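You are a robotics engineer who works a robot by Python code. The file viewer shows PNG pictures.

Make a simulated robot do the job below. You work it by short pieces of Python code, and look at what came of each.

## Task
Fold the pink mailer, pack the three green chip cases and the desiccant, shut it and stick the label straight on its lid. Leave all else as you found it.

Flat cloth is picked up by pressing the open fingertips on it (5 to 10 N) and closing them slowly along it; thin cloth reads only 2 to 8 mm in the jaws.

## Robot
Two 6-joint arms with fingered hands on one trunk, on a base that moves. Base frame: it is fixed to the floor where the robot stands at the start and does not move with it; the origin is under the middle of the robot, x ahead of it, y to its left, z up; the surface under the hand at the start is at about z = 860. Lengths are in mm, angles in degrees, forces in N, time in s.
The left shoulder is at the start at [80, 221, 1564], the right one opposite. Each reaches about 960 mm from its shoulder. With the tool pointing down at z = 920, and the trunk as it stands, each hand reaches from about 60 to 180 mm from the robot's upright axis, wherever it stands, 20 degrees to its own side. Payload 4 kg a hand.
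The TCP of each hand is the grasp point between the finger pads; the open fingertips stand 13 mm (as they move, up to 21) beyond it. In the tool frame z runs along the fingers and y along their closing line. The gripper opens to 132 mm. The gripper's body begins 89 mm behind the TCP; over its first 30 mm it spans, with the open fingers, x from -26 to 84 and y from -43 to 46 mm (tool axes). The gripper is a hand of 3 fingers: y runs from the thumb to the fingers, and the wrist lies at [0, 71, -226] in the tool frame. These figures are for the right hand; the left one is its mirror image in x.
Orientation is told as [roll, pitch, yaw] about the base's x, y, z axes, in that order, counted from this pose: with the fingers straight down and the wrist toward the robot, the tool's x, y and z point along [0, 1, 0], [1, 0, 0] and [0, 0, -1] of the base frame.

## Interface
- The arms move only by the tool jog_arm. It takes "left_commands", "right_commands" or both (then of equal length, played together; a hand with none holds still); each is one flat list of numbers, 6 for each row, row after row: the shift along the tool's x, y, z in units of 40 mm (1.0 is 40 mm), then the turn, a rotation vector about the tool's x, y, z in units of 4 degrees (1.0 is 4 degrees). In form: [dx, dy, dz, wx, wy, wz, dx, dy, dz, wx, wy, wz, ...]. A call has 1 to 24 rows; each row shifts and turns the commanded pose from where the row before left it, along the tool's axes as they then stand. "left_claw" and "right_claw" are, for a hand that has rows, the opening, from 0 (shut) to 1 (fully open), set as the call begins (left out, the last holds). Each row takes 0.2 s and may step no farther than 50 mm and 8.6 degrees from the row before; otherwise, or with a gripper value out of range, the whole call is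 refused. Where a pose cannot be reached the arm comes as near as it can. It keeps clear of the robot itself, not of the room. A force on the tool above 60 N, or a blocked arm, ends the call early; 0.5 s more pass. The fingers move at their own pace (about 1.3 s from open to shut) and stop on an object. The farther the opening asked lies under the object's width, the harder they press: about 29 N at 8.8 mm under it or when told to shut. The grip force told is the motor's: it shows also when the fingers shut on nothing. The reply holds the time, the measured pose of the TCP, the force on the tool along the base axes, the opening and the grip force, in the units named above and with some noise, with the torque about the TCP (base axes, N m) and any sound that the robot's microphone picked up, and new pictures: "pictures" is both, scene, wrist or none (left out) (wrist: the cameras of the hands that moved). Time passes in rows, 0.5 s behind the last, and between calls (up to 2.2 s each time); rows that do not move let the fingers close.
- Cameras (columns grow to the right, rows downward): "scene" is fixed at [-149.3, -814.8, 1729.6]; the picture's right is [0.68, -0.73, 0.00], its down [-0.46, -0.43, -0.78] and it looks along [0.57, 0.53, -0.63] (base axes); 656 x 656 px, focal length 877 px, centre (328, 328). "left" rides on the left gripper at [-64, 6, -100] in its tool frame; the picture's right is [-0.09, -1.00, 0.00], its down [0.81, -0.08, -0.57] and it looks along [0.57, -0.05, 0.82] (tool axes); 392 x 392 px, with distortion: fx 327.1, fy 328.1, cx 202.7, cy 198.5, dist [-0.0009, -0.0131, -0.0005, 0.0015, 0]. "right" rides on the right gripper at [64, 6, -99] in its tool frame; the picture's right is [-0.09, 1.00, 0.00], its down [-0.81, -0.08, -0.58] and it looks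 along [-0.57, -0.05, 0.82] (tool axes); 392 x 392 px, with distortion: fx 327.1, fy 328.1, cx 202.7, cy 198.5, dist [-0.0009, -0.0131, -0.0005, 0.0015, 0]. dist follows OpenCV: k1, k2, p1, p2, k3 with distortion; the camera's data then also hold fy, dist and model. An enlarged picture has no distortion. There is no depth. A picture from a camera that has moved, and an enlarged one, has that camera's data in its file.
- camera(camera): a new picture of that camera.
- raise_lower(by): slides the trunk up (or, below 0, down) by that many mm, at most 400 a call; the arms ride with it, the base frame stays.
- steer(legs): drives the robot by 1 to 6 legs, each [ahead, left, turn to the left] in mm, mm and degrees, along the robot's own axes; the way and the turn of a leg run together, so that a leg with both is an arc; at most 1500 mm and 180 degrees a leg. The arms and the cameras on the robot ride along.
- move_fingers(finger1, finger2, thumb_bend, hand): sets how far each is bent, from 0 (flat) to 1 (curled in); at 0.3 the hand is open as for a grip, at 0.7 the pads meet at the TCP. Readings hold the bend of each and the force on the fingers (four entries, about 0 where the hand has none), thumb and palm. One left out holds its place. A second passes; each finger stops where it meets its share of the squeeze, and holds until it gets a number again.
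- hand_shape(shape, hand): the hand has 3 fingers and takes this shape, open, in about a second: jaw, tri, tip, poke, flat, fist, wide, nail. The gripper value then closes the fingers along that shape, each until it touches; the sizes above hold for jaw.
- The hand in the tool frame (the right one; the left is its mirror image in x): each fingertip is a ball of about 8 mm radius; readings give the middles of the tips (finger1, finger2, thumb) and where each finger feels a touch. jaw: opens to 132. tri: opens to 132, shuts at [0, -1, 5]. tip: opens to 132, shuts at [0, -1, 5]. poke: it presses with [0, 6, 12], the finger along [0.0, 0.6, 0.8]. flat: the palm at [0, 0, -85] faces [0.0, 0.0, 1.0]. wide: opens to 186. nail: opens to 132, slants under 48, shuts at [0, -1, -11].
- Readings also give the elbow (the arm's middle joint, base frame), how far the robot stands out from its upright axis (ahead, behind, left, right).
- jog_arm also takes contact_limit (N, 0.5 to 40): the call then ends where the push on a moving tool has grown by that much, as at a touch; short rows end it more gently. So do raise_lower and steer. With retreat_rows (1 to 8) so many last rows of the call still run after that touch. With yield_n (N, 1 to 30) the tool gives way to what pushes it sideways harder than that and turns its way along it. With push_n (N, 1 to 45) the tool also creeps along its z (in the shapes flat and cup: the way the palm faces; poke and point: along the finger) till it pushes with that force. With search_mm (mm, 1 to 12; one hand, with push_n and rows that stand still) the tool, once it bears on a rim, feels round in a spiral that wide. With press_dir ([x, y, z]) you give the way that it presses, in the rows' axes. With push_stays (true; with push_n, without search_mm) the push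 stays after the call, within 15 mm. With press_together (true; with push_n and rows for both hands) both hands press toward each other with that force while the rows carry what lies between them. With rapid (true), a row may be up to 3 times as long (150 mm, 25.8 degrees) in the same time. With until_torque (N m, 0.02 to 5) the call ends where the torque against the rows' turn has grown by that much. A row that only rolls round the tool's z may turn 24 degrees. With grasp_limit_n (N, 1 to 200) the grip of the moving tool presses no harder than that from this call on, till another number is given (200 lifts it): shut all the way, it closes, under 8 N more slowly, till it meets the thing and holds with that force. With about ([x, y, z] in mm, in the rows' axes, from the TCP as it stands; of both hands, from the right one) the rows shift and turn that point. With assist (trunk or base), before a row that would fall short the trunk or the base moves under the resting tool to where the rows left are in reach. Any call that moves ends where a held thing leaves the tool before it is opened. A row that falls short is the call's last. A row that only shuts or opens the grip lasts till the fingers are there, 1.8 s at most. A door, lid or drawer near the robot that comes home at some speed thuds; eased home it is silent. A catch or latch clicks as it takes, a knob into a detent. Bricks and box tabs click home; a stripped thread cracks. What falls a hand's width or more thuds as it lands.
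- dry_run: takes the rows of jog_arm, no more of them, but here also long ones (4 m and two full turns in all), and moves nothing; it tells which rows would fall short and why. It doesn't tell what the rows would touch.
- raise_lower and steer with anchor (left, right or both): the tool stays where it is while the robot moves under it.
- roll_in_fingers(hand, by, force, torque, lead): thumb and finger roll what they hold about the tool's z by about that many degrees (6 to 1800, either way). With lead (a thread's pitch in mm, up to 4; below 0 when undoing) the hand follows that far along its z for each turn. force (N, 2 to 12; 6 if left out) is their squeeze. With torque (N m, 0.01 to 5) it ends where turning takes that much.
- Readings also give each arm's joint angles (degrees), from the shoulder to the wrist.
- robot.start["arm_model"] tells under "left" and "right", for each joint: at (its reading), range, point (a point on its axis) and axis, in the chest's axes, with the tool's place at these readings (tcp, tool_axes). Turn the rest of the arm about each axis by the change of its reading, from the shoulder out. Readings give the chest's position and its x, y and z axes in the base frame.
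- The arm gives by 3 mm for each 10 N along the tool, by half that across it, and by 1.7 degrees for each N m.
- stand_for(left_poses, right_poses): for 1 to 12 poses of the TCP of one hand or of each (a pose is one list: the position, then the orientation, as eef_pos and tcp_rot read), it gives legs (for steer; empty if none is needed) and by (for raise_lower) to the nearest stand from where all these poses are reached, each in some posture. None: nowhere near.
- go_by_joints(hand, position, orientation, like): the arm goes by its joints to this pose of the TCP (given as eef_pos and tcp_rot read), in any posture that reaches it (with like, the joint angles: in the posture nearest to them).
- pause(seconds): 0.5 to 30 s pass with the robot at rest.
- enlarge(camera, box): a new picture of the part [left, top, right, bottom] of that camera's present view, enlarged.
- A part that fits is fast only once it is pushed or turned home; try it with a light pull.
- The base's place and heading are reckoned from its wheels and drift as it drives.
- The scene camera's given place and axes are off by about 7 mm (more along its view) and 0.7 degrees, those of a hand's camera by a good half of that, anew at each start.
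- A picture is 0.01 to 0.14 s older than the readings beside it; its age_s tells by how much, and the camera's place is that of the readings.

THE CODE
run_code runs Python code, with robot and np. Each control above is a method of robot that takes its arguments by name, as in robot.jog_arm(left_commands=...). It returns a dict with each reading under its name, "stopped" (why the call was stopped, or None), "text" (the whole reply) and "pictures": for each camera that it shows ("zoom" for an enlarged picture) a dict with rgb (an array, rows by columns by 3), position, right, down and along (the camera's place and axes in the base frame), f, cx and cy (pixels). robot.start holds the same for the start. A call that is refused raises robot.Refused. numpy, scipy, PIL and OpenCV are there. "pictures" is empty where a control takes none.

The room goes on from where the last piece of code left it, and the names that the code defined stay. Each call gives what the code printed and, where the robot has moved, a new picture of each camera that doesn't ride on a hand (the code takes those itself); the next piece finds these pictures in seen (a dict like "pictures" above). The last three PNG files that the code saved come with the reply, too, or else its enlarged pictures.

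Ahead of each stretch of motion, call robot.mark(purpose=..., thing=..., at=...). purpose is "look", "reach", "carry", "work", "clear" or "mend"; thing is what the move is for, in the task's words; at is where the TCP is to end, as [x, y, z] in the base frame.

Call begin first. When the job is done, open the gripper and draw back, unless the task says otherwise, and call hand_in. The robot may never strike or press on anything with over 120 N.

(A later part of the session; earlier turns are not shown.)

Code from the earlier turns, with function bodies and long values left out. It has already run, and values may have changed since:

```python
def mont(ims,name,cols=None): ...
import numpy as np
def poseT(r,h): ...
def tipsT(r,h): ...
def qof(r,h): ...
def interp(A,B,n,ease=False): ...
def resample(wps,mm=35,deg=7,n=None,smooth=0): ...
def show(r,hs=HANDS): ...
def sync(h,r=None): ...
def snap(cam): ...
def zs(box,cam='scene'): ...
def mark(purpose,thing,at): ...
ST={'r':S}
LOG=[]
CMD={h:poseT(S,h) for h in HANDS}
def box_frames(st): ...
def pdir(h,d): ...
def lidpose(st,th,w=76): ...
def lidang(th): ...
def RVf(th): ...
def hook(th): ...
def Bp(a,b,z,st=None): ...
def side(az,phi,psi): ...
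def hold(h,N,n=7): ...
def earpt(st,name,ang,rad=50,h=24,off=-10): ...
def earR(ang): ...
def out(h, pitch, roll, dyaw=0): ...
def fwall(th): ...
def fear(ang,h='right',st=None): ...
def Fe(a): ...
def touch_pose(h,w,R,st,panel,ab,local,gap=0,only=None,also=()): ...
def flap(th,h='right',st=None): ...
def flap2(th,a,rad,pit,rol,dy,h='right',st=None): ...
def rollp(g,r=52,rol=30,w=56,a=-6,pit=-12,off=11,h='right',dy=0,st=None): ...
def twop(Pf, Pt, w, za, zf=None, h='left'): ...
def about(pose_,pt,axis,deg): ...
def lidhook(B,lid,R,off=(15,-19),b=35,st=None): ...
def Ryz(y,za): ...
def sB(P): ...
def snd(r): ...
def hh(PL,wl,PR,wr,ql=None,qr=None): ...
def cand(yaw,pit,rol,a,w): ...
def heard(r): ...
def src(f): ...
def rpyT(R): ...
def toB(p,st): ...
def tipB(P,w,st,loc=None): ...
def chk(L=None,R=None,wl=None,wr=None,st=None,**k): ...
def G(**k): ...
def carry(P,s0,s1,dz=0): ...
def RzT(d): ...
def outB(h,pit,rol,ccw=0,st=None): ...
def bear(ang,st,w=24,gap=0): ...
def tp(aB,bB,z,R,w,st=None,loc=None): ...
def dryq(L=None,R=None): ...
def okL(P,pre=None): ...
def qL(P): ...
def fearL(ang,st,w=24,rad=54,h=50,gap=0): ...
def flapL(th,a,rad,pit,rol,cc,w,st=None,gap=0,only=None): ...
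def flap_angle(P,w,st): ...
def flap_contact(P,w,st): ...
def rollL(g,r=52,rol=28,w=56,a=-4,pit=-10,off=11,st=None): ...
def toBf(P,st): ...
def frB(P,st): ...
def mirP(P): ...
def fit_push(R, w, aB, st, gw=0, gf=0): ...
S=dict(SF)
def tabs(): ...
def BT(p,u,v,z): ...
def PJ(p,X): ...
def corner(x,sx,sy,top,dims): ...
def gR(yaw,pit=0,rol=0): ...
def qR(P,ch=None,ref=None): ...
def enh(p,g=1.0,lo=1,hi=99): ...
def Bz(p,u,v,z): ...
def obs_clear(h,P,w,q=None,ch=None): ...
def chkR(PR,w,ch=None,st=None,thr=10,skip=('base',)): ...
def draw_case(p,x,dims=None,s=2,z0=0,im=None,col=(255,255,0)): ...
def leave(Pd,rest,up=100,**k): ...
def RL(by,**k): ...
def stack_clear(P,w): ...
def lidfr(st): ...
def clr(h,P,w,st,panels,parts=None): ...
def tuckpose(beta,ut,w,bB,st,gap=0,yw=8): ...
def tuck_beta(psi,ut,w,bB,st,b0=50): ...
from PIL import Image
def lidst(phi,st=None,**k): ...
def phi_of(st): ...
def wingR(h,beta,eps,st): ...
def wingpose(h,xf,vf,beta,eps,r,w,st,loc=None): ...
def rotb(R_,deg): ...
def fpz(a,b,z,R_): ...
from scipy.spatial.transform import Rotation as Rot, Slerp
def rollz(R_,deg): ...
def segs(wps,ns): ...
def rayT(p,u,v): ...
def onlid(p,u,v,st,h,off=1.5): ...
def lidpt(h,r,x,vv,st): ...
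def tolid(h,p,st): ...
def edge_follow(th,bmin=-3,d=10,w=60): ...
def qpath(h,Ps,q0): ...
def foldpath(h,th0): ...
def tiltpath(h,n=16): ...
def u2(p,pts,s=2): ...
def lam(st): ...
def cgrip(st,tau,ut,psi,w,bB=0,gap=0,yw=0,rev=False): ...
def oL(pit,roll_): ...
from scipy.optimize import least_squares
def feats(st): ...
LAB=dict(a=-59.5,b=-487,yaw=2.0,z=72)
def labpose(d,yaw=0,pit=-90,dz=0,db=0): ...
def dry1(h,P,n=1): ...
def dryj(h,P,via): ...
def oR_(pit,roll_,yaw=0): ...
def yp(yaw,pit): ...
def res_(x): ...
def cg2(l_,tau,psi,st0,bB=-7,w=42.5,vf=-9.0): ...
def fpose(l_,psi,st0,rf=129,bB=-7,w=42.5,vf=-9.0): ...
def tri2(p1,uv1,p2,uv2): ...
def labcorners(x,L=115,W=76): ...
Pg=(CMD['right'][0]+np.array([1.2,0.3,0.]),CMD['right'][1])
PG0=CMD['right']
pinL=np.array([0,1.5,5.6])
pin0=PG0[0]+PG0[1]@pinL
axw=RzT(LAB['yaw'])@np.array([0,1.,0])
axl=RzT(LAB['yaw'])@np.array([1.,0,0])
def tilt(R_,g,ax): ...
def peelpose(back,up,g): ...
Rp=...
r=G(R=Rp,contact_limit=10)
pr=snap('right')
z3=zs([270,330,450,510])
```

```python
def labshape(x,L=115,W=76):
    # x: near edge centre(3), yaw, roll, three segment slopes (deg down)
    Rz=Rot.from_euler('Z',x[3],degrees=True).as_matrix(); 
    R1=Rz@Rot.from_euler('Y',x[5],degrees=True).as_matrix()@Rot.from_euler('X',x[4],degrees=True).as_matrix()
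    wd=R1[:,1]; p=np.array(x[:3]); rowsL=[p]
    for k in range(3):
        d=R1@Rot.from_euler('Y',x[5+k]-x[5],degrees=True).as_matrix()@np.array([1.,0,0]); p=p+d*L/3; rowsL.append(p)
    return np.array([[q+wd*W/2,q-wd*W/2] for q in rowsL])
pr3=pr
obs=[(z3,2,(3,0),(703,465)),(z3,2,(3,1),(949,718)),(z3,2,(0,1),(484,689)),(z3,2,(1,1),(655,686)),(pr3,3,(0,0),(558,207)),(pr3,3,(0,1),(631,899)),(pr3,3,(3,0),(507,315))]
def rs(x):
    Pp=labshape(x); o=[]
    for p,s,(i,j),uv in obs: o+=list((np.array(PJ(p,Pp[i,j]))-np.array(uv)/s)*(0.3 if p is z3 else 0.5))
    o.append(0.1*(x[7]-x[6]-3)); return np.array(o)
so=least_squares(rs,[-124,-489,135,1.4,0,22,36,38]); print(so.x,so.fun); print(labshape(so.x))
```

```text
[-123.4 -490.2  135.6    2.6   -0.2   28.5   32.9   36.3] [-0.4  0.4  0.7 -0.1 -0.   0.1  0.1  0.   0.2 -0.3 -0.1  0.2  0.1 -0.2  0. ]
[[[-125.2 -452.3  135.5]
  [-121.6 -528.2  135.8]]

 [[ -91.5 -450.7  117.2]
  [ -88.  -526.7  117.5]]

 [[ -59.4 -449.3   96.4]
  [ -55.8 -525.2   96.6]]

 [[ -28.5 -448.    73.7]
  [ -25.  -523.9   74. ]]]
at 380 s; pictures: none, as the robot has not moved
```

```python
r=ST['r']; sync('right'); PC=CMD['right']
xl=so.x.copy()
nearL=PC[1].T@(xl[:3]-PC[0]); print('near edge in tool',nearL)
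TGT=dict(aB=2.5,bB=-20)
def lidz(aB):
    o,u,s,v=lidfr(S); r_=83.2-aB; return (o+u*r_-v*1.5)[2]
print(lidz(60),lidz(0),lidz(-55))
dyaw=S['yaw']-2.0
Rpl=RzT(dyaw)@PC[1]
def placepose(span,h,R_=None,da=0,db=0):
    R_=Rpl if R_ is None else R_
    E=Bp(TGT['aB']+57.5-span+da,TGT['bB']+db,75+h,S); return (E-R_@nearL,R_)
HP=placepose(95,82); print(HP[0])
for span,h in ((96,62),(98,52),(99,48),(100,45)):
    P=placepose(span,h); print(span,h,P[0],clr('right',P,1,S,['lid','F']),clr('right',P,14,S,['lid','F']),qR(P))
PLw=poseT(r,'left')
Rw=[PC,(np.array([-105,-480,160.]),PC[1]),(np.array([-62,-410,175.]),PC[1]),(np.array([-50,-310,175.]),Rpl),(np.array([-68,-190,165.]),Rpl),HP]
Rp=resample(Rw,mm=30,deg=7,smooth=2)
qs=qpath('right',Rp,qof(r,'right'))
for i,B in enumerate(Rp): print(i,B[0],qs[i].round(0),hh(PLw,42,B,1),obs_clear('right',B,1),clr('right',B,1,S,['lid','F','oR']))
print(dryq(R=Rp))
```

```text
near edge in tool [ 3.7  2.3 -5.8]
75.0257766002325 73.97863221399551 73.01874985994492
[-65.2 -99.  152.3]
96 62 [-66.2 -99.  132.3] ('th', 23.1) ('th', 19.2) [-33.2 -16.9 104.1   4.  -56.7  10.3]
98 52 [-68.2 -99.  122.3] ('th', 13.2) ('th', 9.6) [-33.5 -16.9 102.4   4.  -55.   10.4]
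99 48 [-69.2 -99.1 118.3] ('th', 9.3) ('th', 5.9) [-33.6 -16.9 101.7   3.9 -54.3  10.5]
100 45 [-70.2 -99.1 115.3] ('th', 6.4) ('th', 2.9) [-33.7 -16.9 101.3   3.9 -53.8  10.6]
0 [-106.9 -481.5  155.6] [ 52. -12. 104.  31. -93. -73.] (np.float64(318.6), np.str_('th'), np.str_('f1tip')) {} ('', 200)
1 [ -92.4 -459.5  164.4] [ 47. -13. 107.  31. -92. -68.] (np.float64(292.3), np.str_('th'), np.str_('f1tip')) {} ('', 200)
2 [ -77.6 -435.4  169.6] [ 42. -14. 108.  30. -90. -63.] (np.float64(264.4), np.str_('th'), np.str_('f1tip')) {} ('', 200)
3 [ -63.1 -411.2  174.6] [ 36. -15. 110.  30. -87. -58.] (np.float64(236.6), np.str_('th'), np.str_('f1tip')) {} ('', 200)
4 [ -58.7 -382.9  175. ] [ 31. -17. 111.  29. -84. -53.] (np.float64(208.6), np.str_('th'), np.str_('f1tip')) {} ('f1tip', 190.3)
5 [ -55.3 -354.4  175. ] [ 25. -19. 113.  28. -81. -48.] (np.float64(181.0), np.str_('th'), np.str_('f1tip')) {} ('th', 166.0)
6 [ -51.9 -325.9  175. ] [ 19. -20. 113.  26. -78. -42.] (np.float64(153.7), np.str_('th'), np.str_('f1tip')) {} ('th', 142.0)
7 [ -51.9 -297.4  174. ] [ 12. -21. 114.  25. -75. -37.] (np.float64(128.7), np.str_('th'), np.str_('f1tip')) {} ('th', 118.7)
8 [ -56.1 -269.1  171.6] [  6. -22. 115.  23. -71. -31.] (np.float64(108.0), np.str_('th'), np.str_('f1tip')) {} ('th', 96.1)
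9 [ -60.4 -240.8  169.2] [ -1. -23. 115.  20. -68. -24.] (np.float64(91.1), np.str_('th'), np.str_('f1tip')) {} ('th', 76.6)
10 [ -64.6 -212.6  166.9] [ -8. -23. 115.  17. -65. -17.] (np.float64(79.8), np.str_('th'), np.str_('f1tip')) {} ('th', 62.1)
11 [ -67.8 -184.2  164.2] [-15. -23. 114.  14. -63.  -9.] (np.float64(72.0), np.str_('th'), np.str_('f2tip')) {} ('th', 54.0)
12 [ -67.  -155.8  160.2] [-22. -21. 112.  10. -62.  -2.] (np.float64(64.2), np.str_('th'), np.str_('f2tip')) {} ('th', 51.1)
13 [ -66.1 -127.4  156.2] [-28. -19. 110.   7. -61.   4.] (np.float64(63.8), np.str_('th'), np.str_('f2tip')) {} ('th', 47.1)
14 [-65.2 -99.  152.3] [-33. -17. 108.   4. -60.  10.] (np.float64(61.0), np.str_('f2'), np.str_('f2tip')) {} ('th', 43.1)
ok
at 380 s; pictures: scene
```

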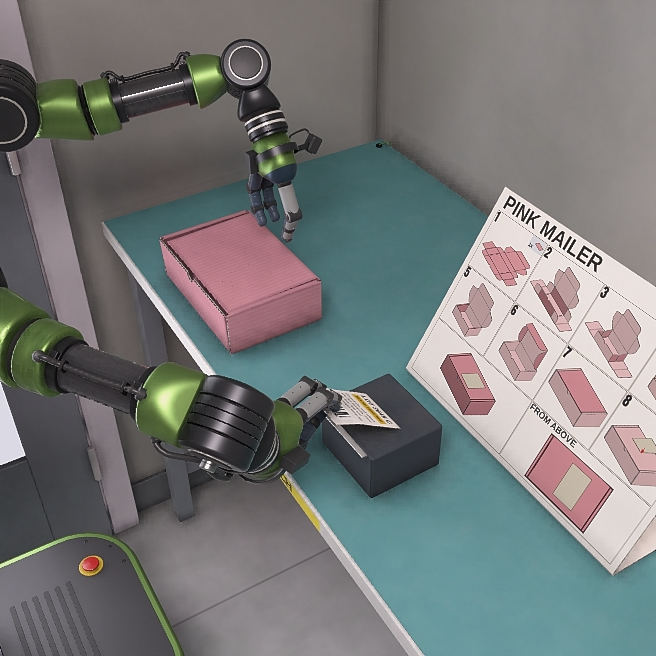

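```python
HP=placepose(95,98,da=-22)
Rw=[PC,(np.array([-105,-480,165.]),PC[1]),(np.array([-60,-410,185.]),PC[1]),(np.array([-50,-310,188.]),Rpl),(np.array([-78,-190,180.]),Rpl),HP]
Rp=resample(Rw,mm=28,deg=7,smooth=2)
Rp=Rp[:-1]+interp(Rp[-2],Rp[-1],2)
print(len(Rp),dryq(R=Rp),min(hh(PLw,42,B,1)[0] for B in Rp))
mark('carry','label',HP[0])
r=G(R=Rp)
pl=snap('left'); pr=snap('right')
mont([Image.fromarray(pl['rgb']).resize((784,784),Image.BICUBIC),Image.fromarray(pr['rgb']).resize((784,784),Image.BICUBIC)],'h.png')
z2=zs([150,170,330,350]); Image.fromarray(z2['rgb']).resize((1312,1312),Image.BICUBIC).save('b0.png')
```

```text
17 ok 77.7
t 383.9 stopped: None {}
  left p [  26.1 -104.2  134.9] rpy [-0.2  0.3 91. ] dcmd [-0.4  1.8 -0.1] [-0.3 -0.2 -0.2] F [0.1 0.  0.1] M [-0.  0. -0.] w 42.2 gf 0.1 ff [0.0, 0.1, 0.0, 0.0, 0.0, 0.0] q [-16.  16.  82.  38. -85. 108.]
  right p [-87.9 -99.7 170.1] rpy [ 25.4 -67.8   0.1] dcmd [-0.7 -0.3  1.8] [ 0.3  0.  -0. ] F [-0.2 -0.1  0. ] M [ 0.  0. -0.] w 0.1 gf 14.6 ff [6.8, 7.0, 0.1, 0.0, 13.8, 0.1] q [-37. -21. 114.   2. -61.  14.]
  extra {'right_touch': [[11.7, 2.6, 4.9], [-10.4, 1.7, 5.3], [-0.4, 2.2, 3.7]], "right joints allow a turn about the tool's z of": [140.0, -190.0]}
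at 384 s; pictures: scene, h.png, b0.png
```

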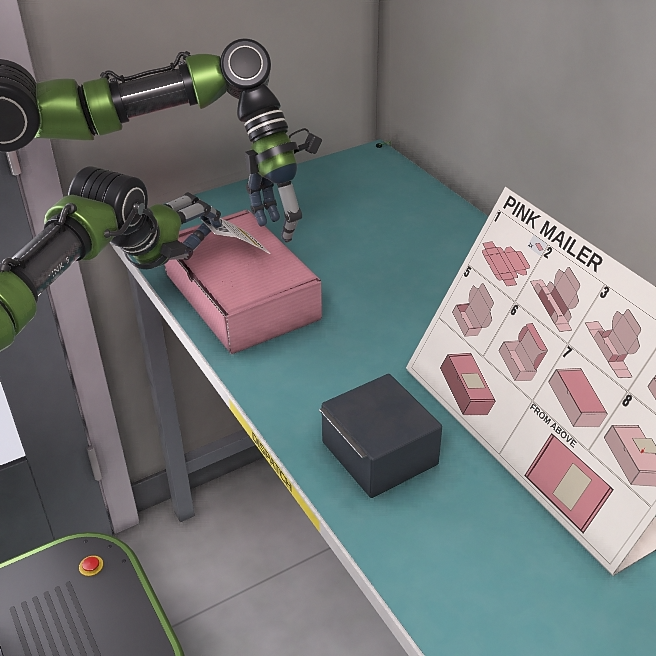

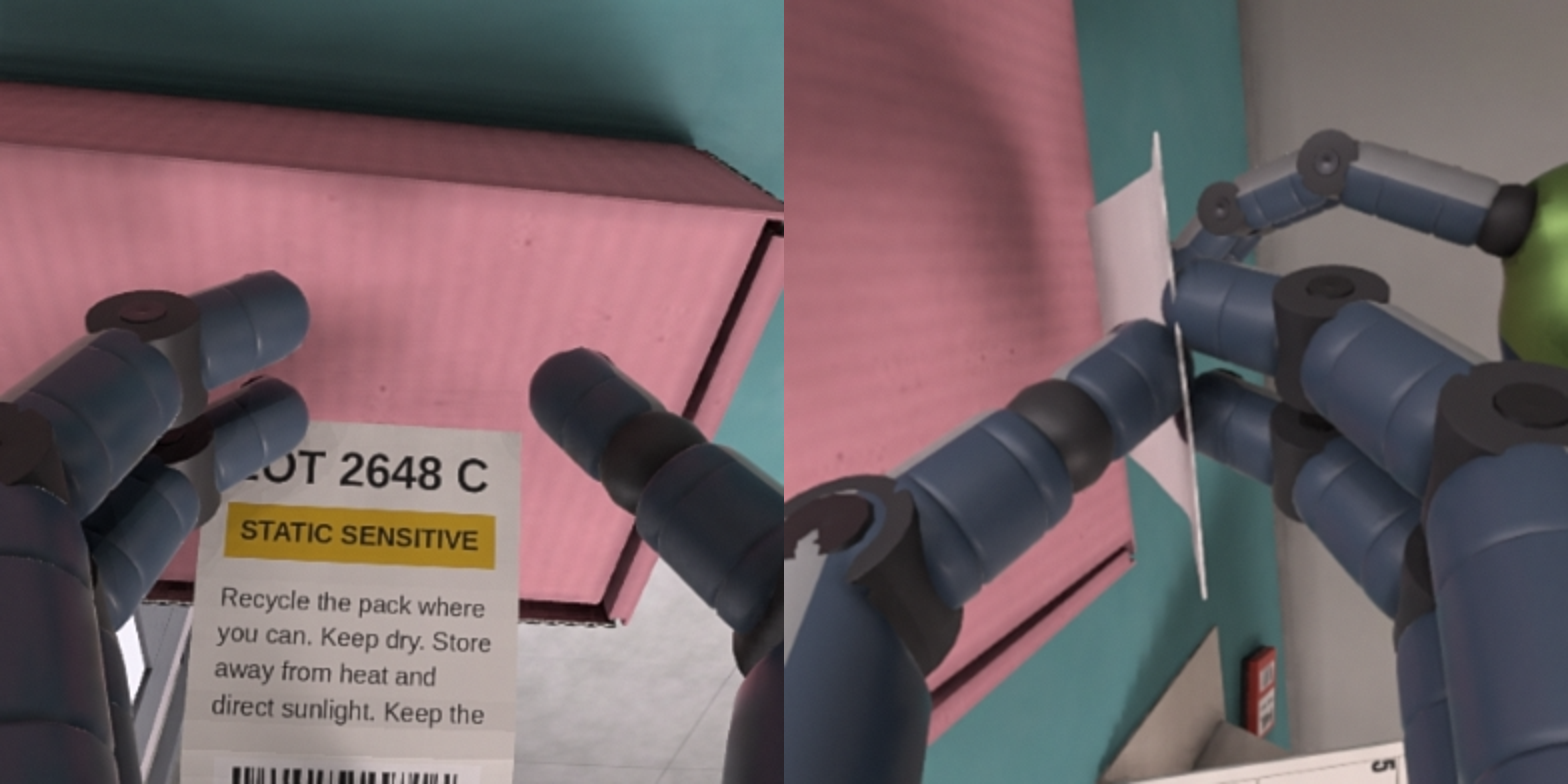

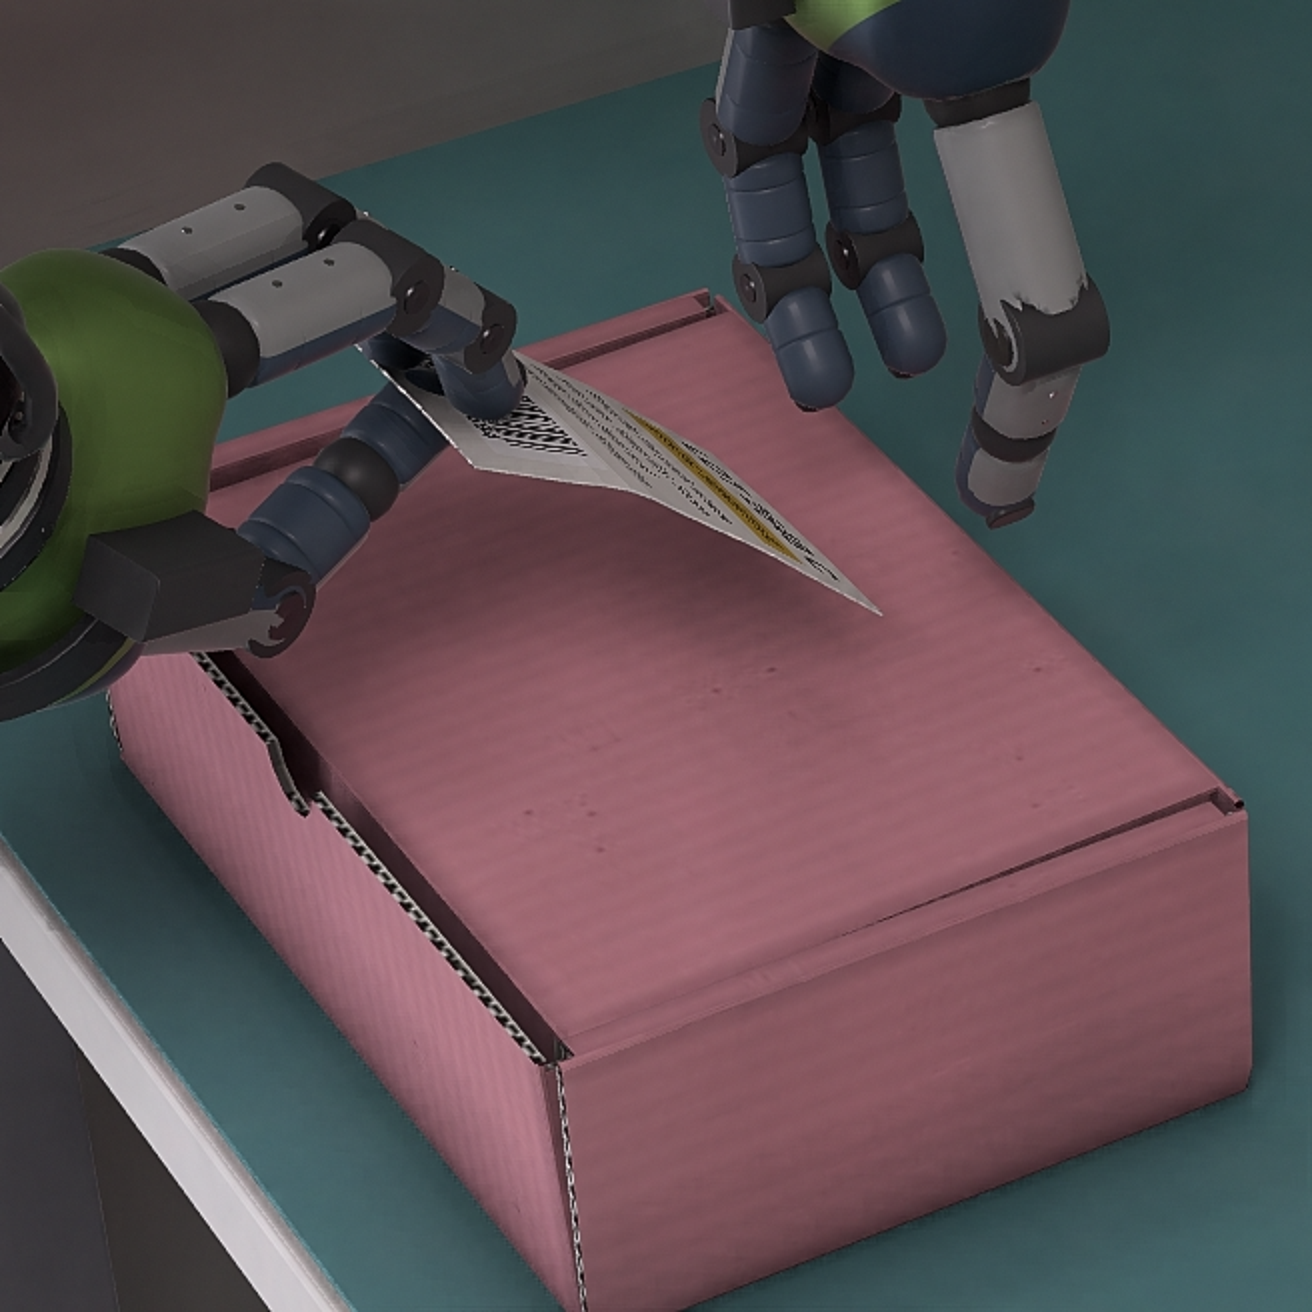

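```python
L1=zs([80,180,292,392],'left'); R1=zs([130,50,260,180],'right'); R2=zs([140,190,270,320],'right')
Image.fromarray(L1['rgb']).resize((1176,1176),Image.BICUBIC).save('l1.png')
mont([Image.fromarray(R1['rgb']).resize((784,784),Image.BICUBIC),Image.fromarray(R2['rgb']).resize((784,784),Image.BICUBIC)],'r1.png')
Image.fromarray(pl['rgb']).resize((1176,1176),Image.BICUBIC).save('l0.png')
```

```text
at 384 s; pictures: l1.png, r1.png, l0.png
```

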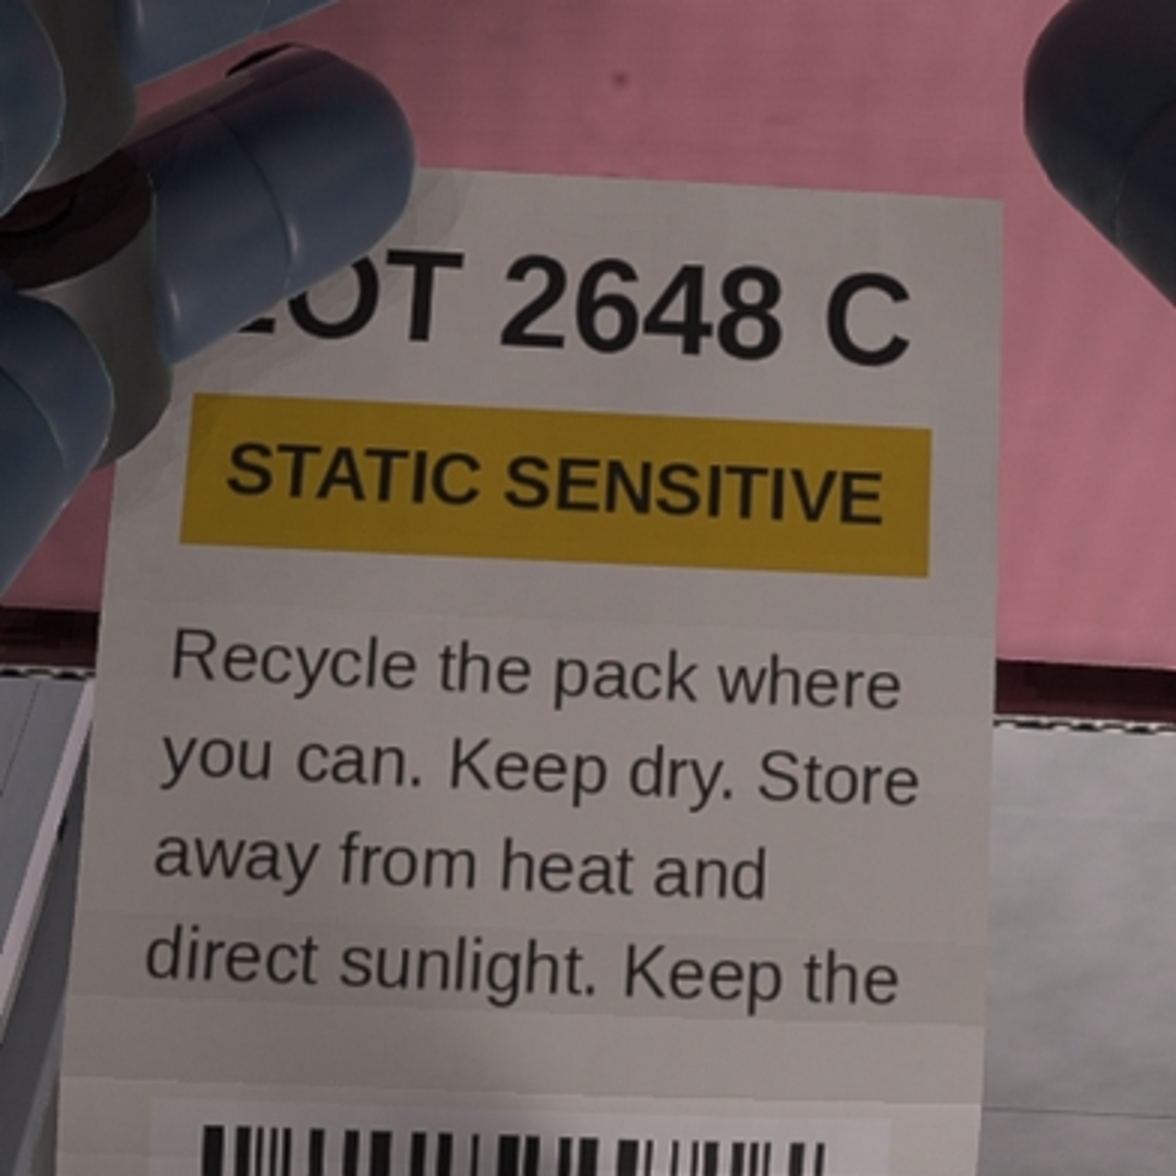

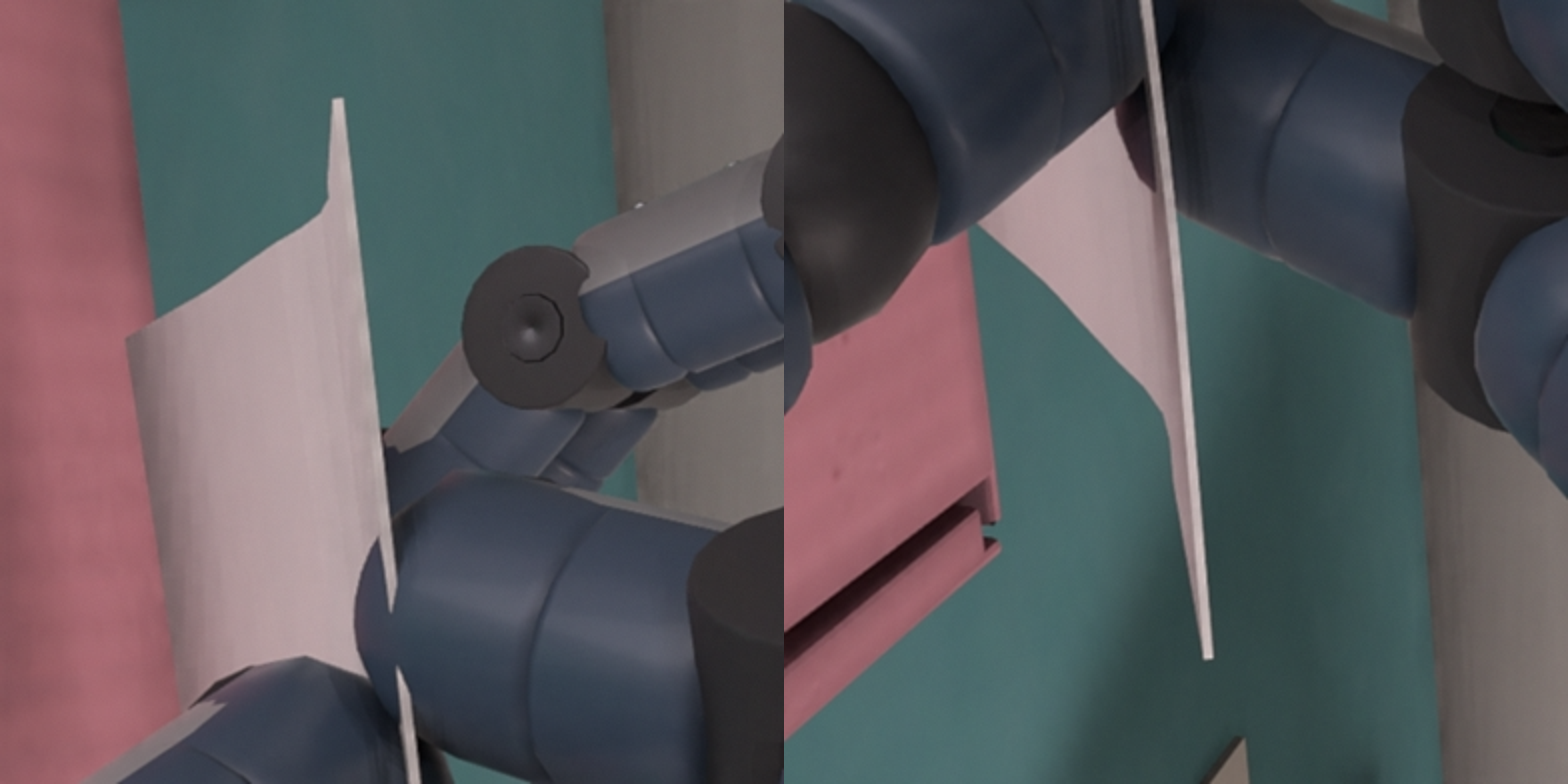

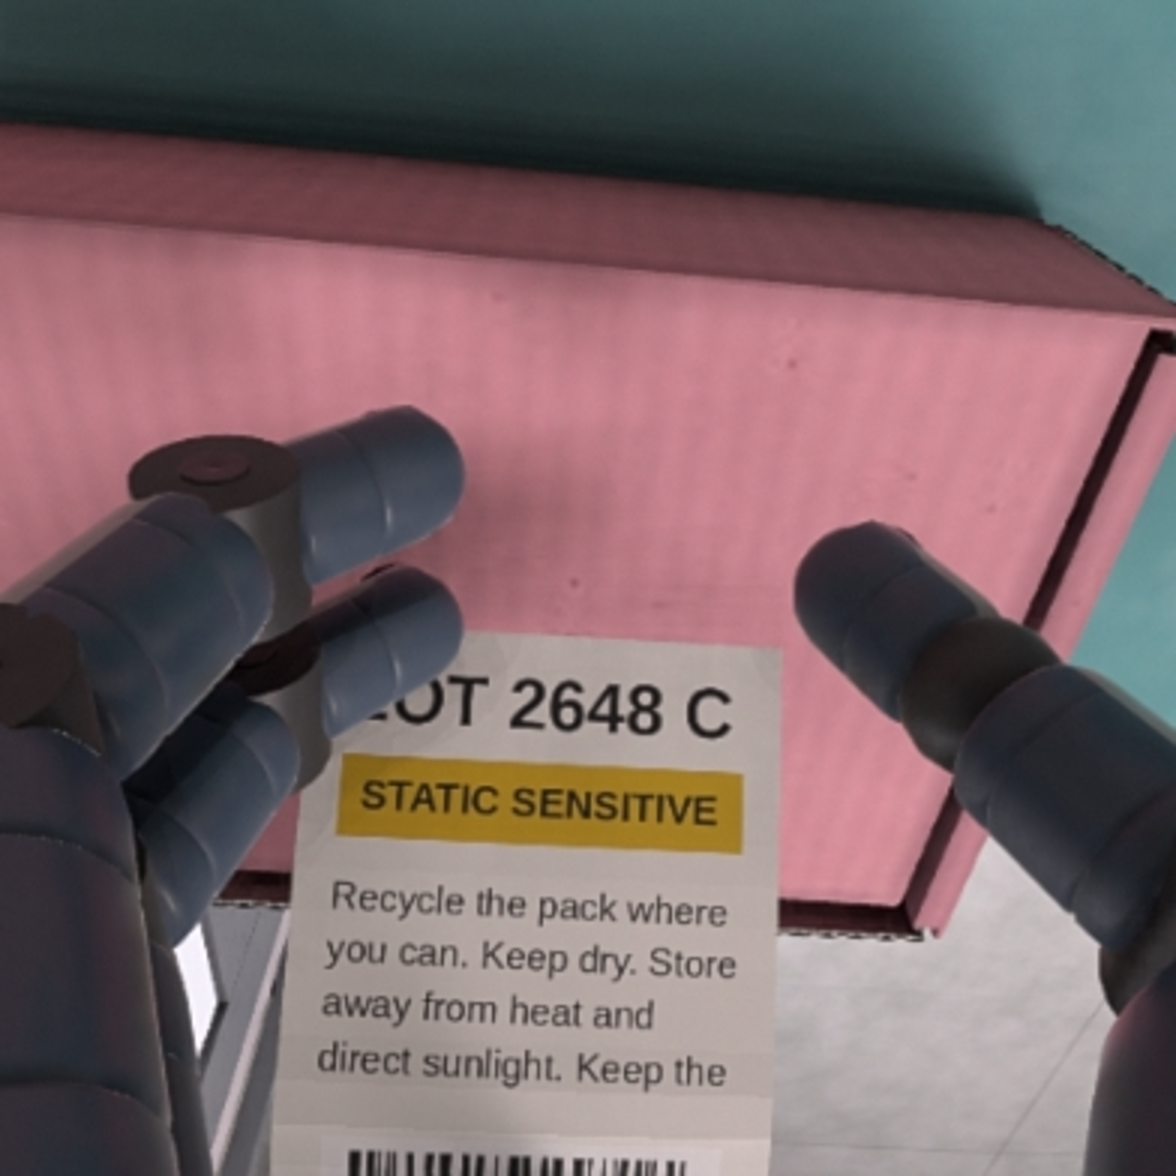

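```python
obs=[(z2,2,(0,1),(474,467),.3),(z2,2,(3,1),(882,615),.3),(z2,2,(1,1),(625,490),.1),
     (R1,2,(0,0),(338,99),.3),(R1,2,(3,0),(126,339),.3),(R2,2,(0,1),(1208-784,659),.3),
     (L1,3,(3,1),(1003,201),.6)]
def dline(p,A,B,uv):
    a=np.array(PJ(p,A)); b=np.array(PJ(p,B)); n=np.array([-(b-a)[1],(b-a)[0]]); n/=np.linalg.norm(n); return (np.array(uv)-a)@n
def rs(x):
    Pp=labshape(x); o=[]
    for p,s,(i,j),uv,wt in obs: o+=list((np.array(PJ(p,Pp[i,j]))-np.array(uv)/s)*wt)
    o.append(.6*dline(L1,Pp[3,0],Pp[3,1],np.array([418,167])/3))
    o.append(.6*dline(L1,Pp[3,0],Pp[2,0],np.array([113,480])/3)); o.append(.6*dline(L1,Pp[2,0],Pp[1,0],np.array([78,900])/3)); o.append(.6*dline(L1,Pp[2,1],Pp[1,1],np.array([988,900])/3))
    o.append(.6*dline(L1,Pp[1,0],Pp[1,1],np.array([70,995])/3)); o.append(.6*dline(L1,Pp[1,0],Pp[1,1],np.array([985,1026])/3))
    return np.array(o)
so=least_squares(rs,[-93,-98,175,1.4,0,27,45,50]); print(so.x,so.fun); Pp=labshape(so.x); print([toB(q,S) for q in Pp.reshape(-1,3)])
# lid edges from the left camera
for nm,pts,z in (('back',[(0,214),(600,265),(1100,308)],75),('front',[(240,870),(780,902),(900,908)],73),('right',[(1148,335),(1040,595),(905,900)],74)):
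    Q=np.array([toB(np.array(BT(pl,u/3,v/3,z)),S) for u,v in pts]); d=Q[-1]-Q[0]; print(nm,Q[:,:2].tolist(),np.degrees(np.arctan2(d[1],d[0])))
for nm,pts,z in (('rightwall',[(565,1065),(1247,817)],76),('leftwall',[(215,440),(705,290)],77),('back',[(722,300),(1235,790)],75)):
    Q=np.array([toB(np.array(BT(z2,u/2,v/2,z)),S) for u,v in pts]); d=Q[-1]-Q[0]; print(nm,Q[:,:2].tolist(),np.degrees(np.arctan2(d[1],d[0])))
```

```text
[-93.6 -98.3 171.7   1.4  -0.5  34.4  22.2  58.3] [-0.4  1.1 -1.4  1.2 -0.2  1.3 -0.1  1.1  1.  -0.1  0.1 -2.4 -0.4 -0.1  0.  -1.   2.7 -0.7 -0.3 -1.3]
[array([-58.2,  18.4, 171.5]), array([-57.7, -57.6, 172. ]), array([-26.6,  18.5, 149.8]), array([-26. , -57.5, 150.3]), array([  8.9,  18.6, 135.3]), array([  9.4, -57.4, 135.8]), array([ 29. ,  18.6, 102.7]), array([ 29.6, -57.4, 103.2])]
back [[83.2, 70.7], [82.4, -22.8], [81.8, -105.0]] -90.45653041409905
front [[-72.0, 55.0], [-74.2, -80.6], [-74.4, -111.8]] -90.82434282084515
right [[77.7, -115.3], [24.5, -114.7], [-69.9, -111.7]] 178.60281897270363
rightwall [[-80.3, -125.2], [78.7, -128.1]] -1.0449015065093303
leftwall [[-43.9, 124.3], [80.7, 120.4]] -1.7927817855889094
back [[83.4, 117.2], [82.3, -117.3]] -90.26876287932875
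at 384 s; pictures: none, as the robot has not moved
```

```python
def t2(p1,uv1,s1,p2,uv2,s2):
    A,B=tri2(p1,np.array(uv1)/s1,p2,np.array(uv2)/s2); return toB((A+B)/2,S),np.linalg.norm(A-B)
print('far right',t2(z2,(882,615),2,L1,(1003,201),3))
print('near right',t2(z2,(474,467),2,R2,(1208-784,659),2))
print('kink right',t2(z2,(628,490),2,R2,(1164-784,412),2))
def labshape2(x,L=115,W=76):
    Rz=Rot.from_euler('Z',x[3],degrees=True).as_matrix()
    R1_=Rz@Rot.from_euler('Y',x[5],degrees=True).as_matrix()@Rot.from_euler('X',x[4],degrees=True).as_matrix()
    wd=R1_[:,1]; p=np.array(x[:3]); rowsL=[p]; ls=[x[8],(L-x[8])/2,(L-x[8])/2]
    for k in range(3):
        d=R1_@Rot.from_euler('Y',x[5+k]-x[5],degrees=True).as_matrix()@np.array([1.,0,0]); p=p+d*ls[k]; rowsL.append(p)
    return np.array([[q+wd*W/2,q-wd*W/2] for q in rowsL])
obs=[(z2,2,(0,1),(474,467),.3),(z2,2,(3,1),(882,615),.3),(z2,2,(1,1),(622,489),.15),
     (R1,2,(0,0),(338,99),.3),(R1,2,(3,0),(126,339),.3),(R2,2,(0,1),(1208-784,659),.3),(R2,2,(1,1),(1168-784,420),.1),(R1,2,(1,0),(327,203),.1),
     (L1,3,(3,1),(1003,201),.6)]
def rs(x):
    Pp=labshape2(x); o=[]
    for p,s,(i,j),uv,wt in obs: o+=list((np.array(PJ(p,Pp[i,j]))-np.array(uv)/s)*wt)
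    o.append(.6*dline(L1,Pp[3,0],Pp[3,1],np.array([418,167])/3))
    o.append(.6*dline(L1,Pp[3,0],Pp[2,0],np.array([113,480])/3)); o.append(.6*dline(L1,Pp[2,0],Pp[1,0],np.array([78,900])/3)); o.append(.6*dline(L1,Pp[2,1],Pp[1,1],np.array([988,900])/3))
    return np.array(o)
so=least_squares(rs,[-93,-98,175,1.4,0,27,45,50,35]); print(so.x,so.fun); Pp=labshape2(so.x); print([toB(q,S) for q in Pp.reshape(-1,3)])
print(toB(poseT(r,'right')[0]+poseT(r,'right')[1]@nearL,S))
```

```text
far right (array([ 31.3, -57.4, 104.8]), np.float64(1.069886098256786))
near right (array([-57.5, -58.1, 172.8]), np.float64(1.9752329011043575))
kink right (array([-24.3, -57.5, 155.1]), np.float64(1.8456195809209215))
[-94.9 -98.3 172.4   1.6  -0.6  27.4  31.8  54.4  36.8] [-1.3  0.9 -1.3  1.  -0.3  0.4 -0.4  0.2  0.9 -0.3  0.8 -0.7  0.3 -0.2  0.3  0.4 -0.5 -0.2  0.  -0.   0.7  0.4]
[array([-59.6,  18.4, 172.1]), array([-58.8, -57.6, 172.8]), array([-27. ,  18.6, 155.1]), array([-26.2, -57.4, 155.8]), array([  6.3,  18.7, 134.5]), array([  7. , -57.3, 135.2]), array([ 29. ,  18.7, 102.7]), array([ 29.8, -57.3, 103.4])]
[-57.7 -20.3 174.8]
at 384 s; pictures: none, as the robot has not moved
```

```python
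S['yaw']=0.9; S['b']=-77.6
sync('right'); PH=CMD['right']
nearW=Bp(-58.2,-19.6,173.0,dict(S,yaw=1.3,b=-77.4)); nearL=PH[1].T@(nearW-PH[0]); print(nearL)
axw=RzT(S['yaw'])@np.array([0,1.,0]); axl=RzT(S['yaw'])@np.array([1.,0,0])
Rq=tilt(RzT(-0.6)@PH[1],0.4,axl)
def pp(span,h,g): return placepose(span,h,tilt(Rq,g-22,axw))
Rw=[PH,pp(92.5,79,22),pp(89,72,22),pp(89,69,22),pp(93,64,23.5),pp(96.5,59.5,25),pp(100.3,52,28),pp(102.3,45,30)]
Rp=segs(Rw,[3,2,1,1,1,2,2])
PLw=poseT(r,'left')
for B in Rp: print(B[0],clr('right',B,1,S,['lid','F']),clr('right',B,14,S,['lid','F']),hh(PLw,42,B,1)[0])
print(dryq(R=Rp))
mark('carry','label',Rp[-1][0])
r=G(R=Rp)
pl=snap('left'); pr=snap('right')
def draw_lab(p,s,im=None):
    from PIL import ImageDraw
    im=Image.fromarray(p['rgb']).resize((p['rgb'].shape[1]*s,p['rgb'].shape[0]*s),Image.BICUBIC); d=ImageDraw.Draw(im)
    Q=[tuple(np.array(PJ(p,Bp(TGT['aB']+sa*57.5,TGT['bB']+sb*38,lidz(TGT['aB']+sa*57.5)+0.5,S)))*s+ (s-1)/2*0) for sa,sb in ((-1,1),(1,1),(1,-1),(-1,-1),(-1,1))]
    d.line(Q,fill=(255,255,0),width=1); return im
mont([draw_lab(pl,2),draw_lab(pr,2)],'h.png')
z2=zs([150,170,330,350]); draw_lab(z2,2).save('b0.png')
```

```text
[ 4.1  0.4 -5.4]
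[-79.4 -99.7 163.8] ('th', 55.6) ('th', 51.9) 76.3
[-70.9 -99.6 157.4] ('th', 48.2) ('th', 44.5) 67.9
[-62.4 -99.6 151.1] ('th', 41.9) ('th', 37.8) 58.9
[-60.6 -99.5 147.6] ('th', 38.7) ('th', 34.4) 56.5
[-58.9 -99.5 144.1] ('th', 35.5) ('th', 31.1) 54.3
[-58.9 -99.5 141.1] ('th', 32.5) ('th', 28.2) 53.8
[-62.9 -99.6 135.9] ('th', 28.1) ('th', 24.0) 56.4
[-66.5 -99.6 131.3] ('th', 24.6) ('th', 21.0) 59.0
[-68.5 -99.7 127.4] ('th', 22.3) ('th', 18.7) 60.5
[-70.5 -99.7 123.5] ('th', 20.0) ('th', 16.2) 62.3
[-71.6 -99.7 119.9] ('th', 17.2) ('th', 13.4) 63.5
[-72.6 -99.7 116.3] ('th', 14.5) ('th', 10.5) 64.9
ok
t 386.6 stopped: None {}
  left p [  26.1 -104.3  135. ] rpy [-0.2  0.3 91. ] dcmd [-0.4  1.7  0. ] [-0.3 -0.2 -0.2] F [-0.2  0.7  0.1] M [ 0.1 -0.   0. ] w 42.2 gf 0.0 ff [0.0, 0.1, 0.1, 0.0, 0.0, 0.0] q [-16.  16.  82.  38. -85. 108.]
  right p [ -72.1 -100.3  117.5] rpy [ 25.5 -60.2  -0.6] dcmd [ 0.5 -0.6  1.2] [-0.2 -0.4  0. ] F [-1.2 -1.2 -0.6] M [ 0. -0.  0.] w 0.1 gf 14.9 ff [6.7, 7.2, 0.1, 0.0, 13.8, 0.1] q [-32. -16. 104.   8. -64.  10.]
  extra {'right_touch': [[11.9, 1.9, 3.6], [-11.1, 2.5, 4.7], [0.1, 1.7, 4.4]], "right joints allow a turn about the tool's z of": [140.0, -190.0]}
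at 387 s; pictures: scene, h.png, b0.png
```

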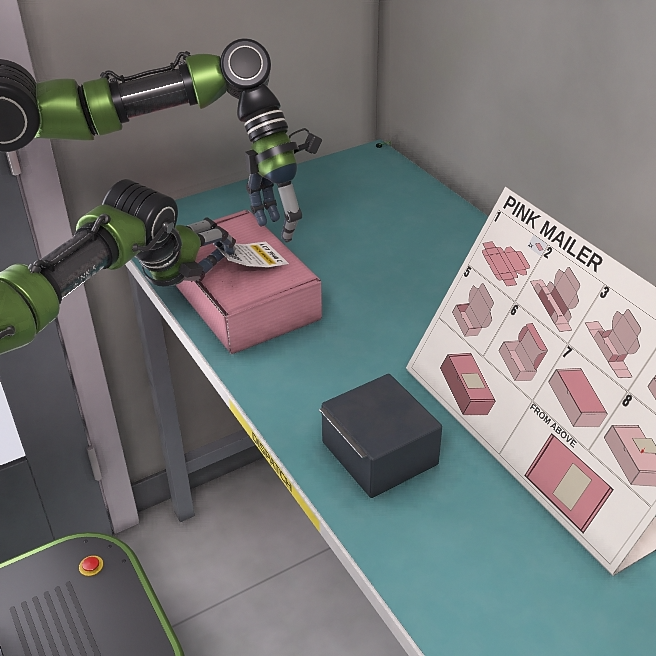

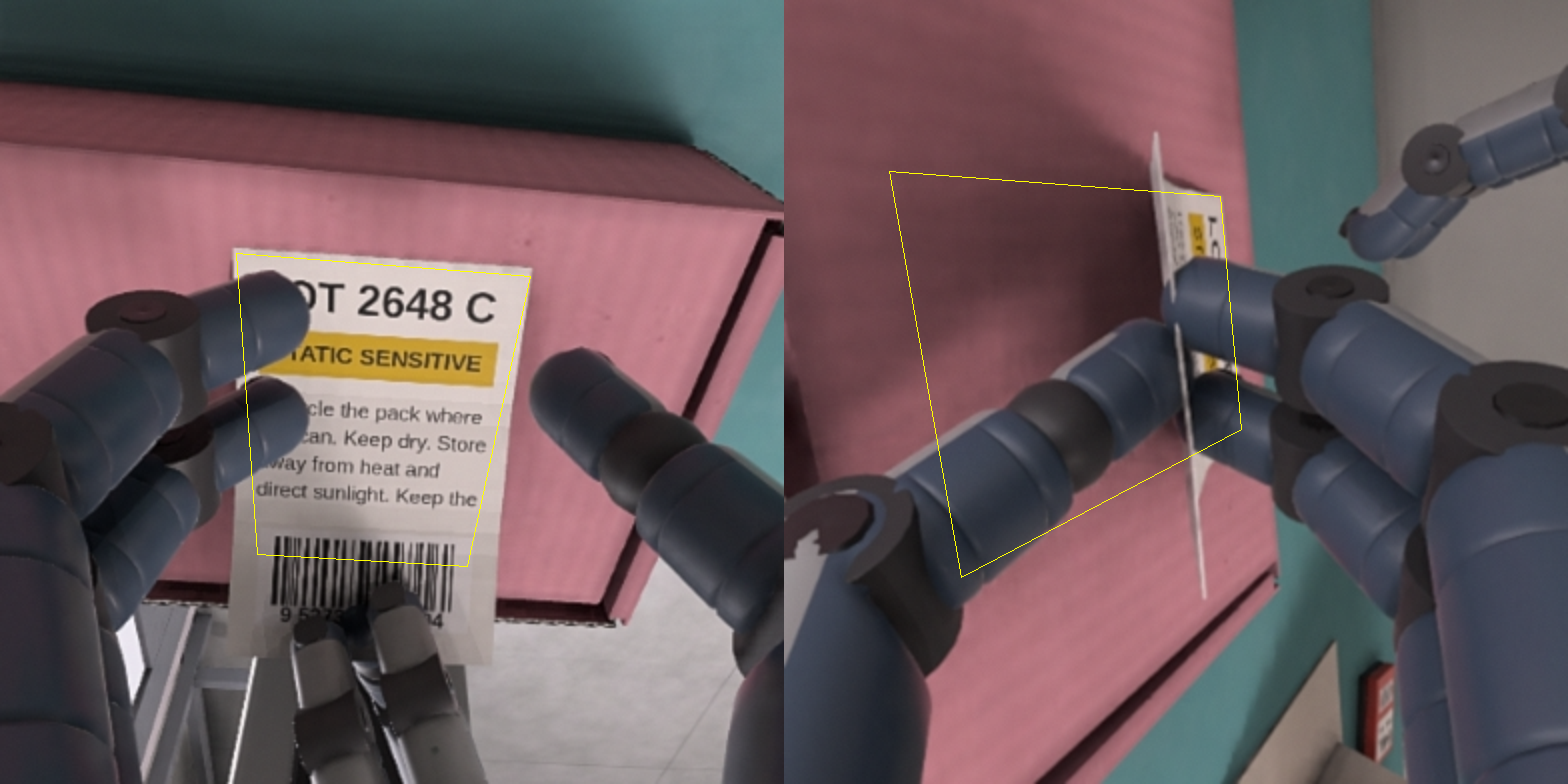

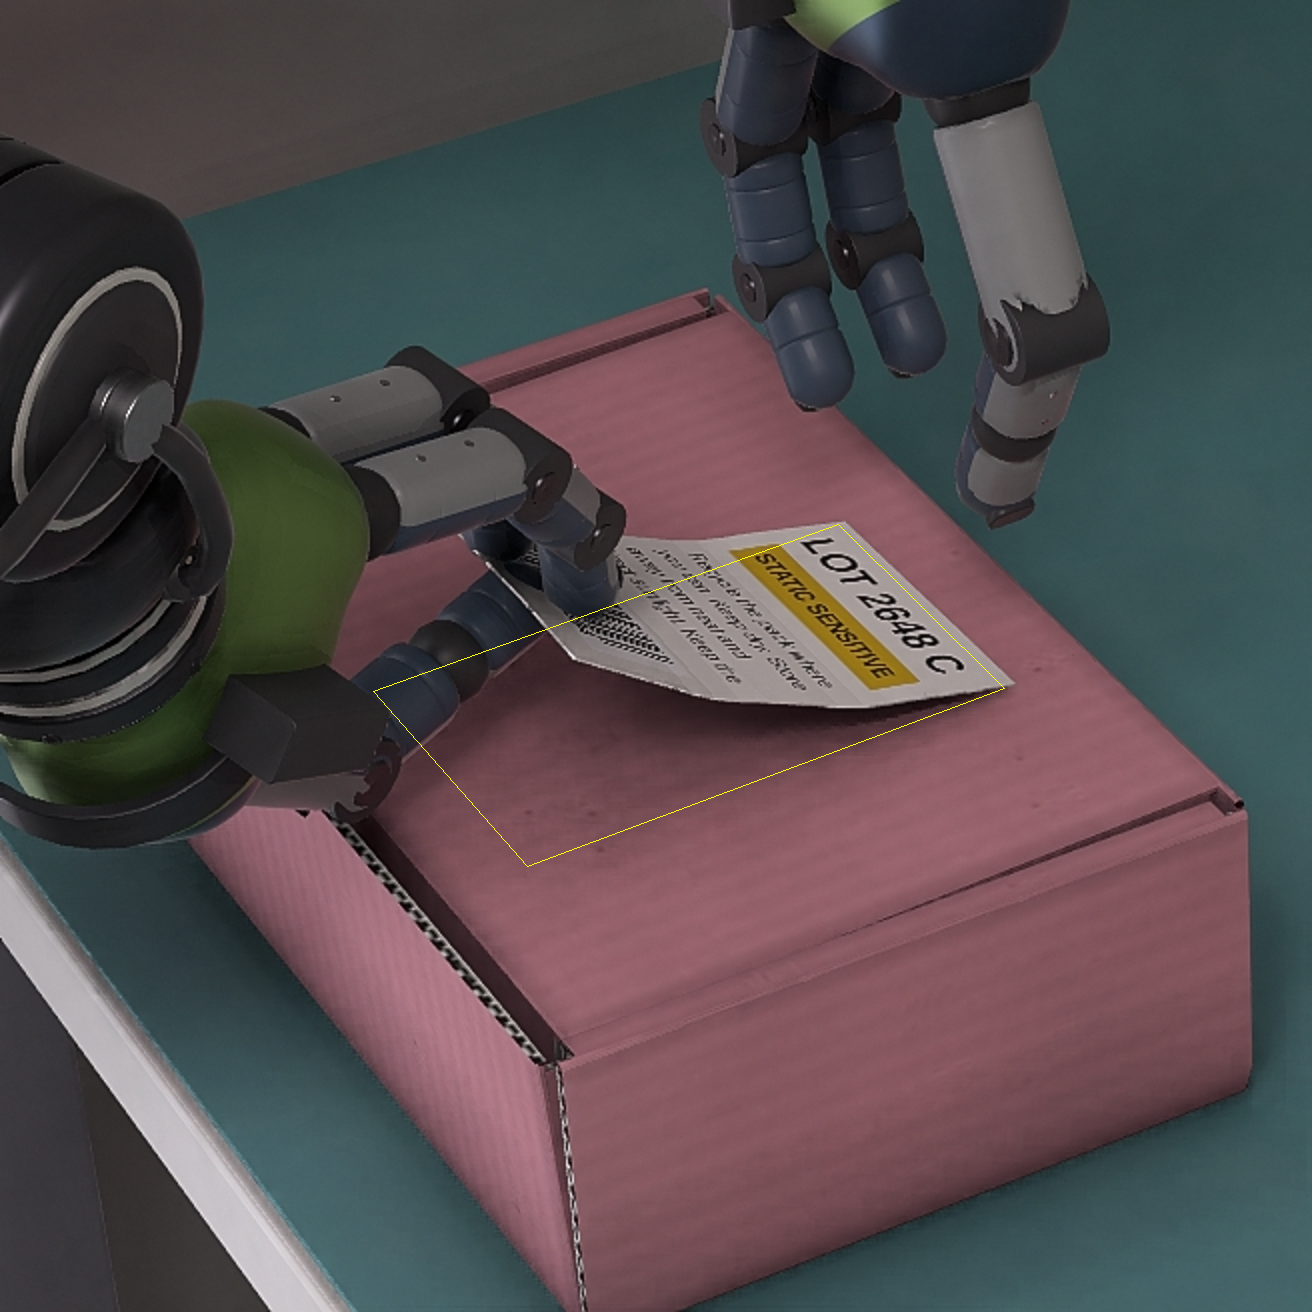

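```python
sync('left'); sync('right')
RLo=outB('left',0,0,0,S)
def lp_(aB,z,bB=-20): return (Bp(aB,bB,z,S),RLo)
Lp=interp(CMD['left'],lp_(45,108),3)+[lp_(43.5,z) for z in (102,97,93,90,88,86.5,85)]
PRd=(CMD['right'][0]+np.array([0,0,-3.]),CMD['right'][1])
Rp=[CMD['right']]*3+interp(CMD['right'],PRd,3)+[PRd]*4
print(dryq(L=Lp,R=Rp),hh(Lp[-1],34,PRd,14))
mark('work','press the label onto the lid',lp_(43.5,89)[0])
r=G(L=Lp,R=Rp,wl=34,contact_limit=7)
print(tipsT(r,'left'))
pl=snap('left'); pr=snap('right')
mont([draw_lab(pl,2),draw_lab(pr,2)],'h.png')
z2=zs([150,170,330,350]); draw_lab(z2,2).save('b0.png')
```

```text
ok (np.float64(51.2), np.str_('palm'), np.str_('f2'))
STOPPED stopped in row 10 (left hand): the force on the tool changed by as much as was asked; the commanded pose now lies on the row's line, as far along as the tool got
t 390.0 stopped: stopped in row 10 (left hand): the force on the tool changed by as much as was asked; the commanded pose now lies on the row's line, as far along as the tool got {}
  left p [  7.5 -97.1  89.4] rpy [-0.1 -0.2 90.9] dcmd [-0.2 -0.2  4.4] [ 0.2 -0.1  0. ] F [0.8 0.5 1.5] M [-0. -0.  0.] w 34.5 gf 0.0 ff [0.1, 0.1, 0.0, 0.0, 0.4, 0.1] q [-16.  14.  78.  38. -81. 104.]
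  right p [ -72.7 -100.9  111.9] rpy [ 25.7 -60.2  -0.4] dcmd [-0.6 -0.6 -2.6] [ 0.1 -0.   0.4] F [ 0.1 -0.2 -0.6] M [ 0.  0. -0.] w 0.1 gf 15.4 ff [6.5, 7.4, 0.0, 0.0, 13.9, 0.0] q [-32. -16. 104.   8. -63.  10.]
  extra {'left_touch': [None, None, [-4.9, -28.2, 13.9]], 'right_touch': [[12.2, 2.0, 4.1], [-11.0, 2.9, 4.9], [0.1, 2.3, 4.1]], "left joints allow a turn about the tool's z of": [70.0, -60.0], "right joints allow a turn about the tool's z of": [140.0, -190.0], 'stopped in row 10 (left hand)': "the force on the tool changed by as much as was asked; the commanded pose now lies on the row's line, as far along as the tool got"}
HEARD ["stopped in row 10 (left hand): the force on the tool changed by as much as was asked; the commanded pose now lies on the row's line, as far along as the tool got"]
[[  19.1  -71.2   85.1]
 [  -4.6  -71.7   83.4]
 [   7.8 -123.5   86.1]]
at 390 s; pictures: scene, h.png, b0.png
```

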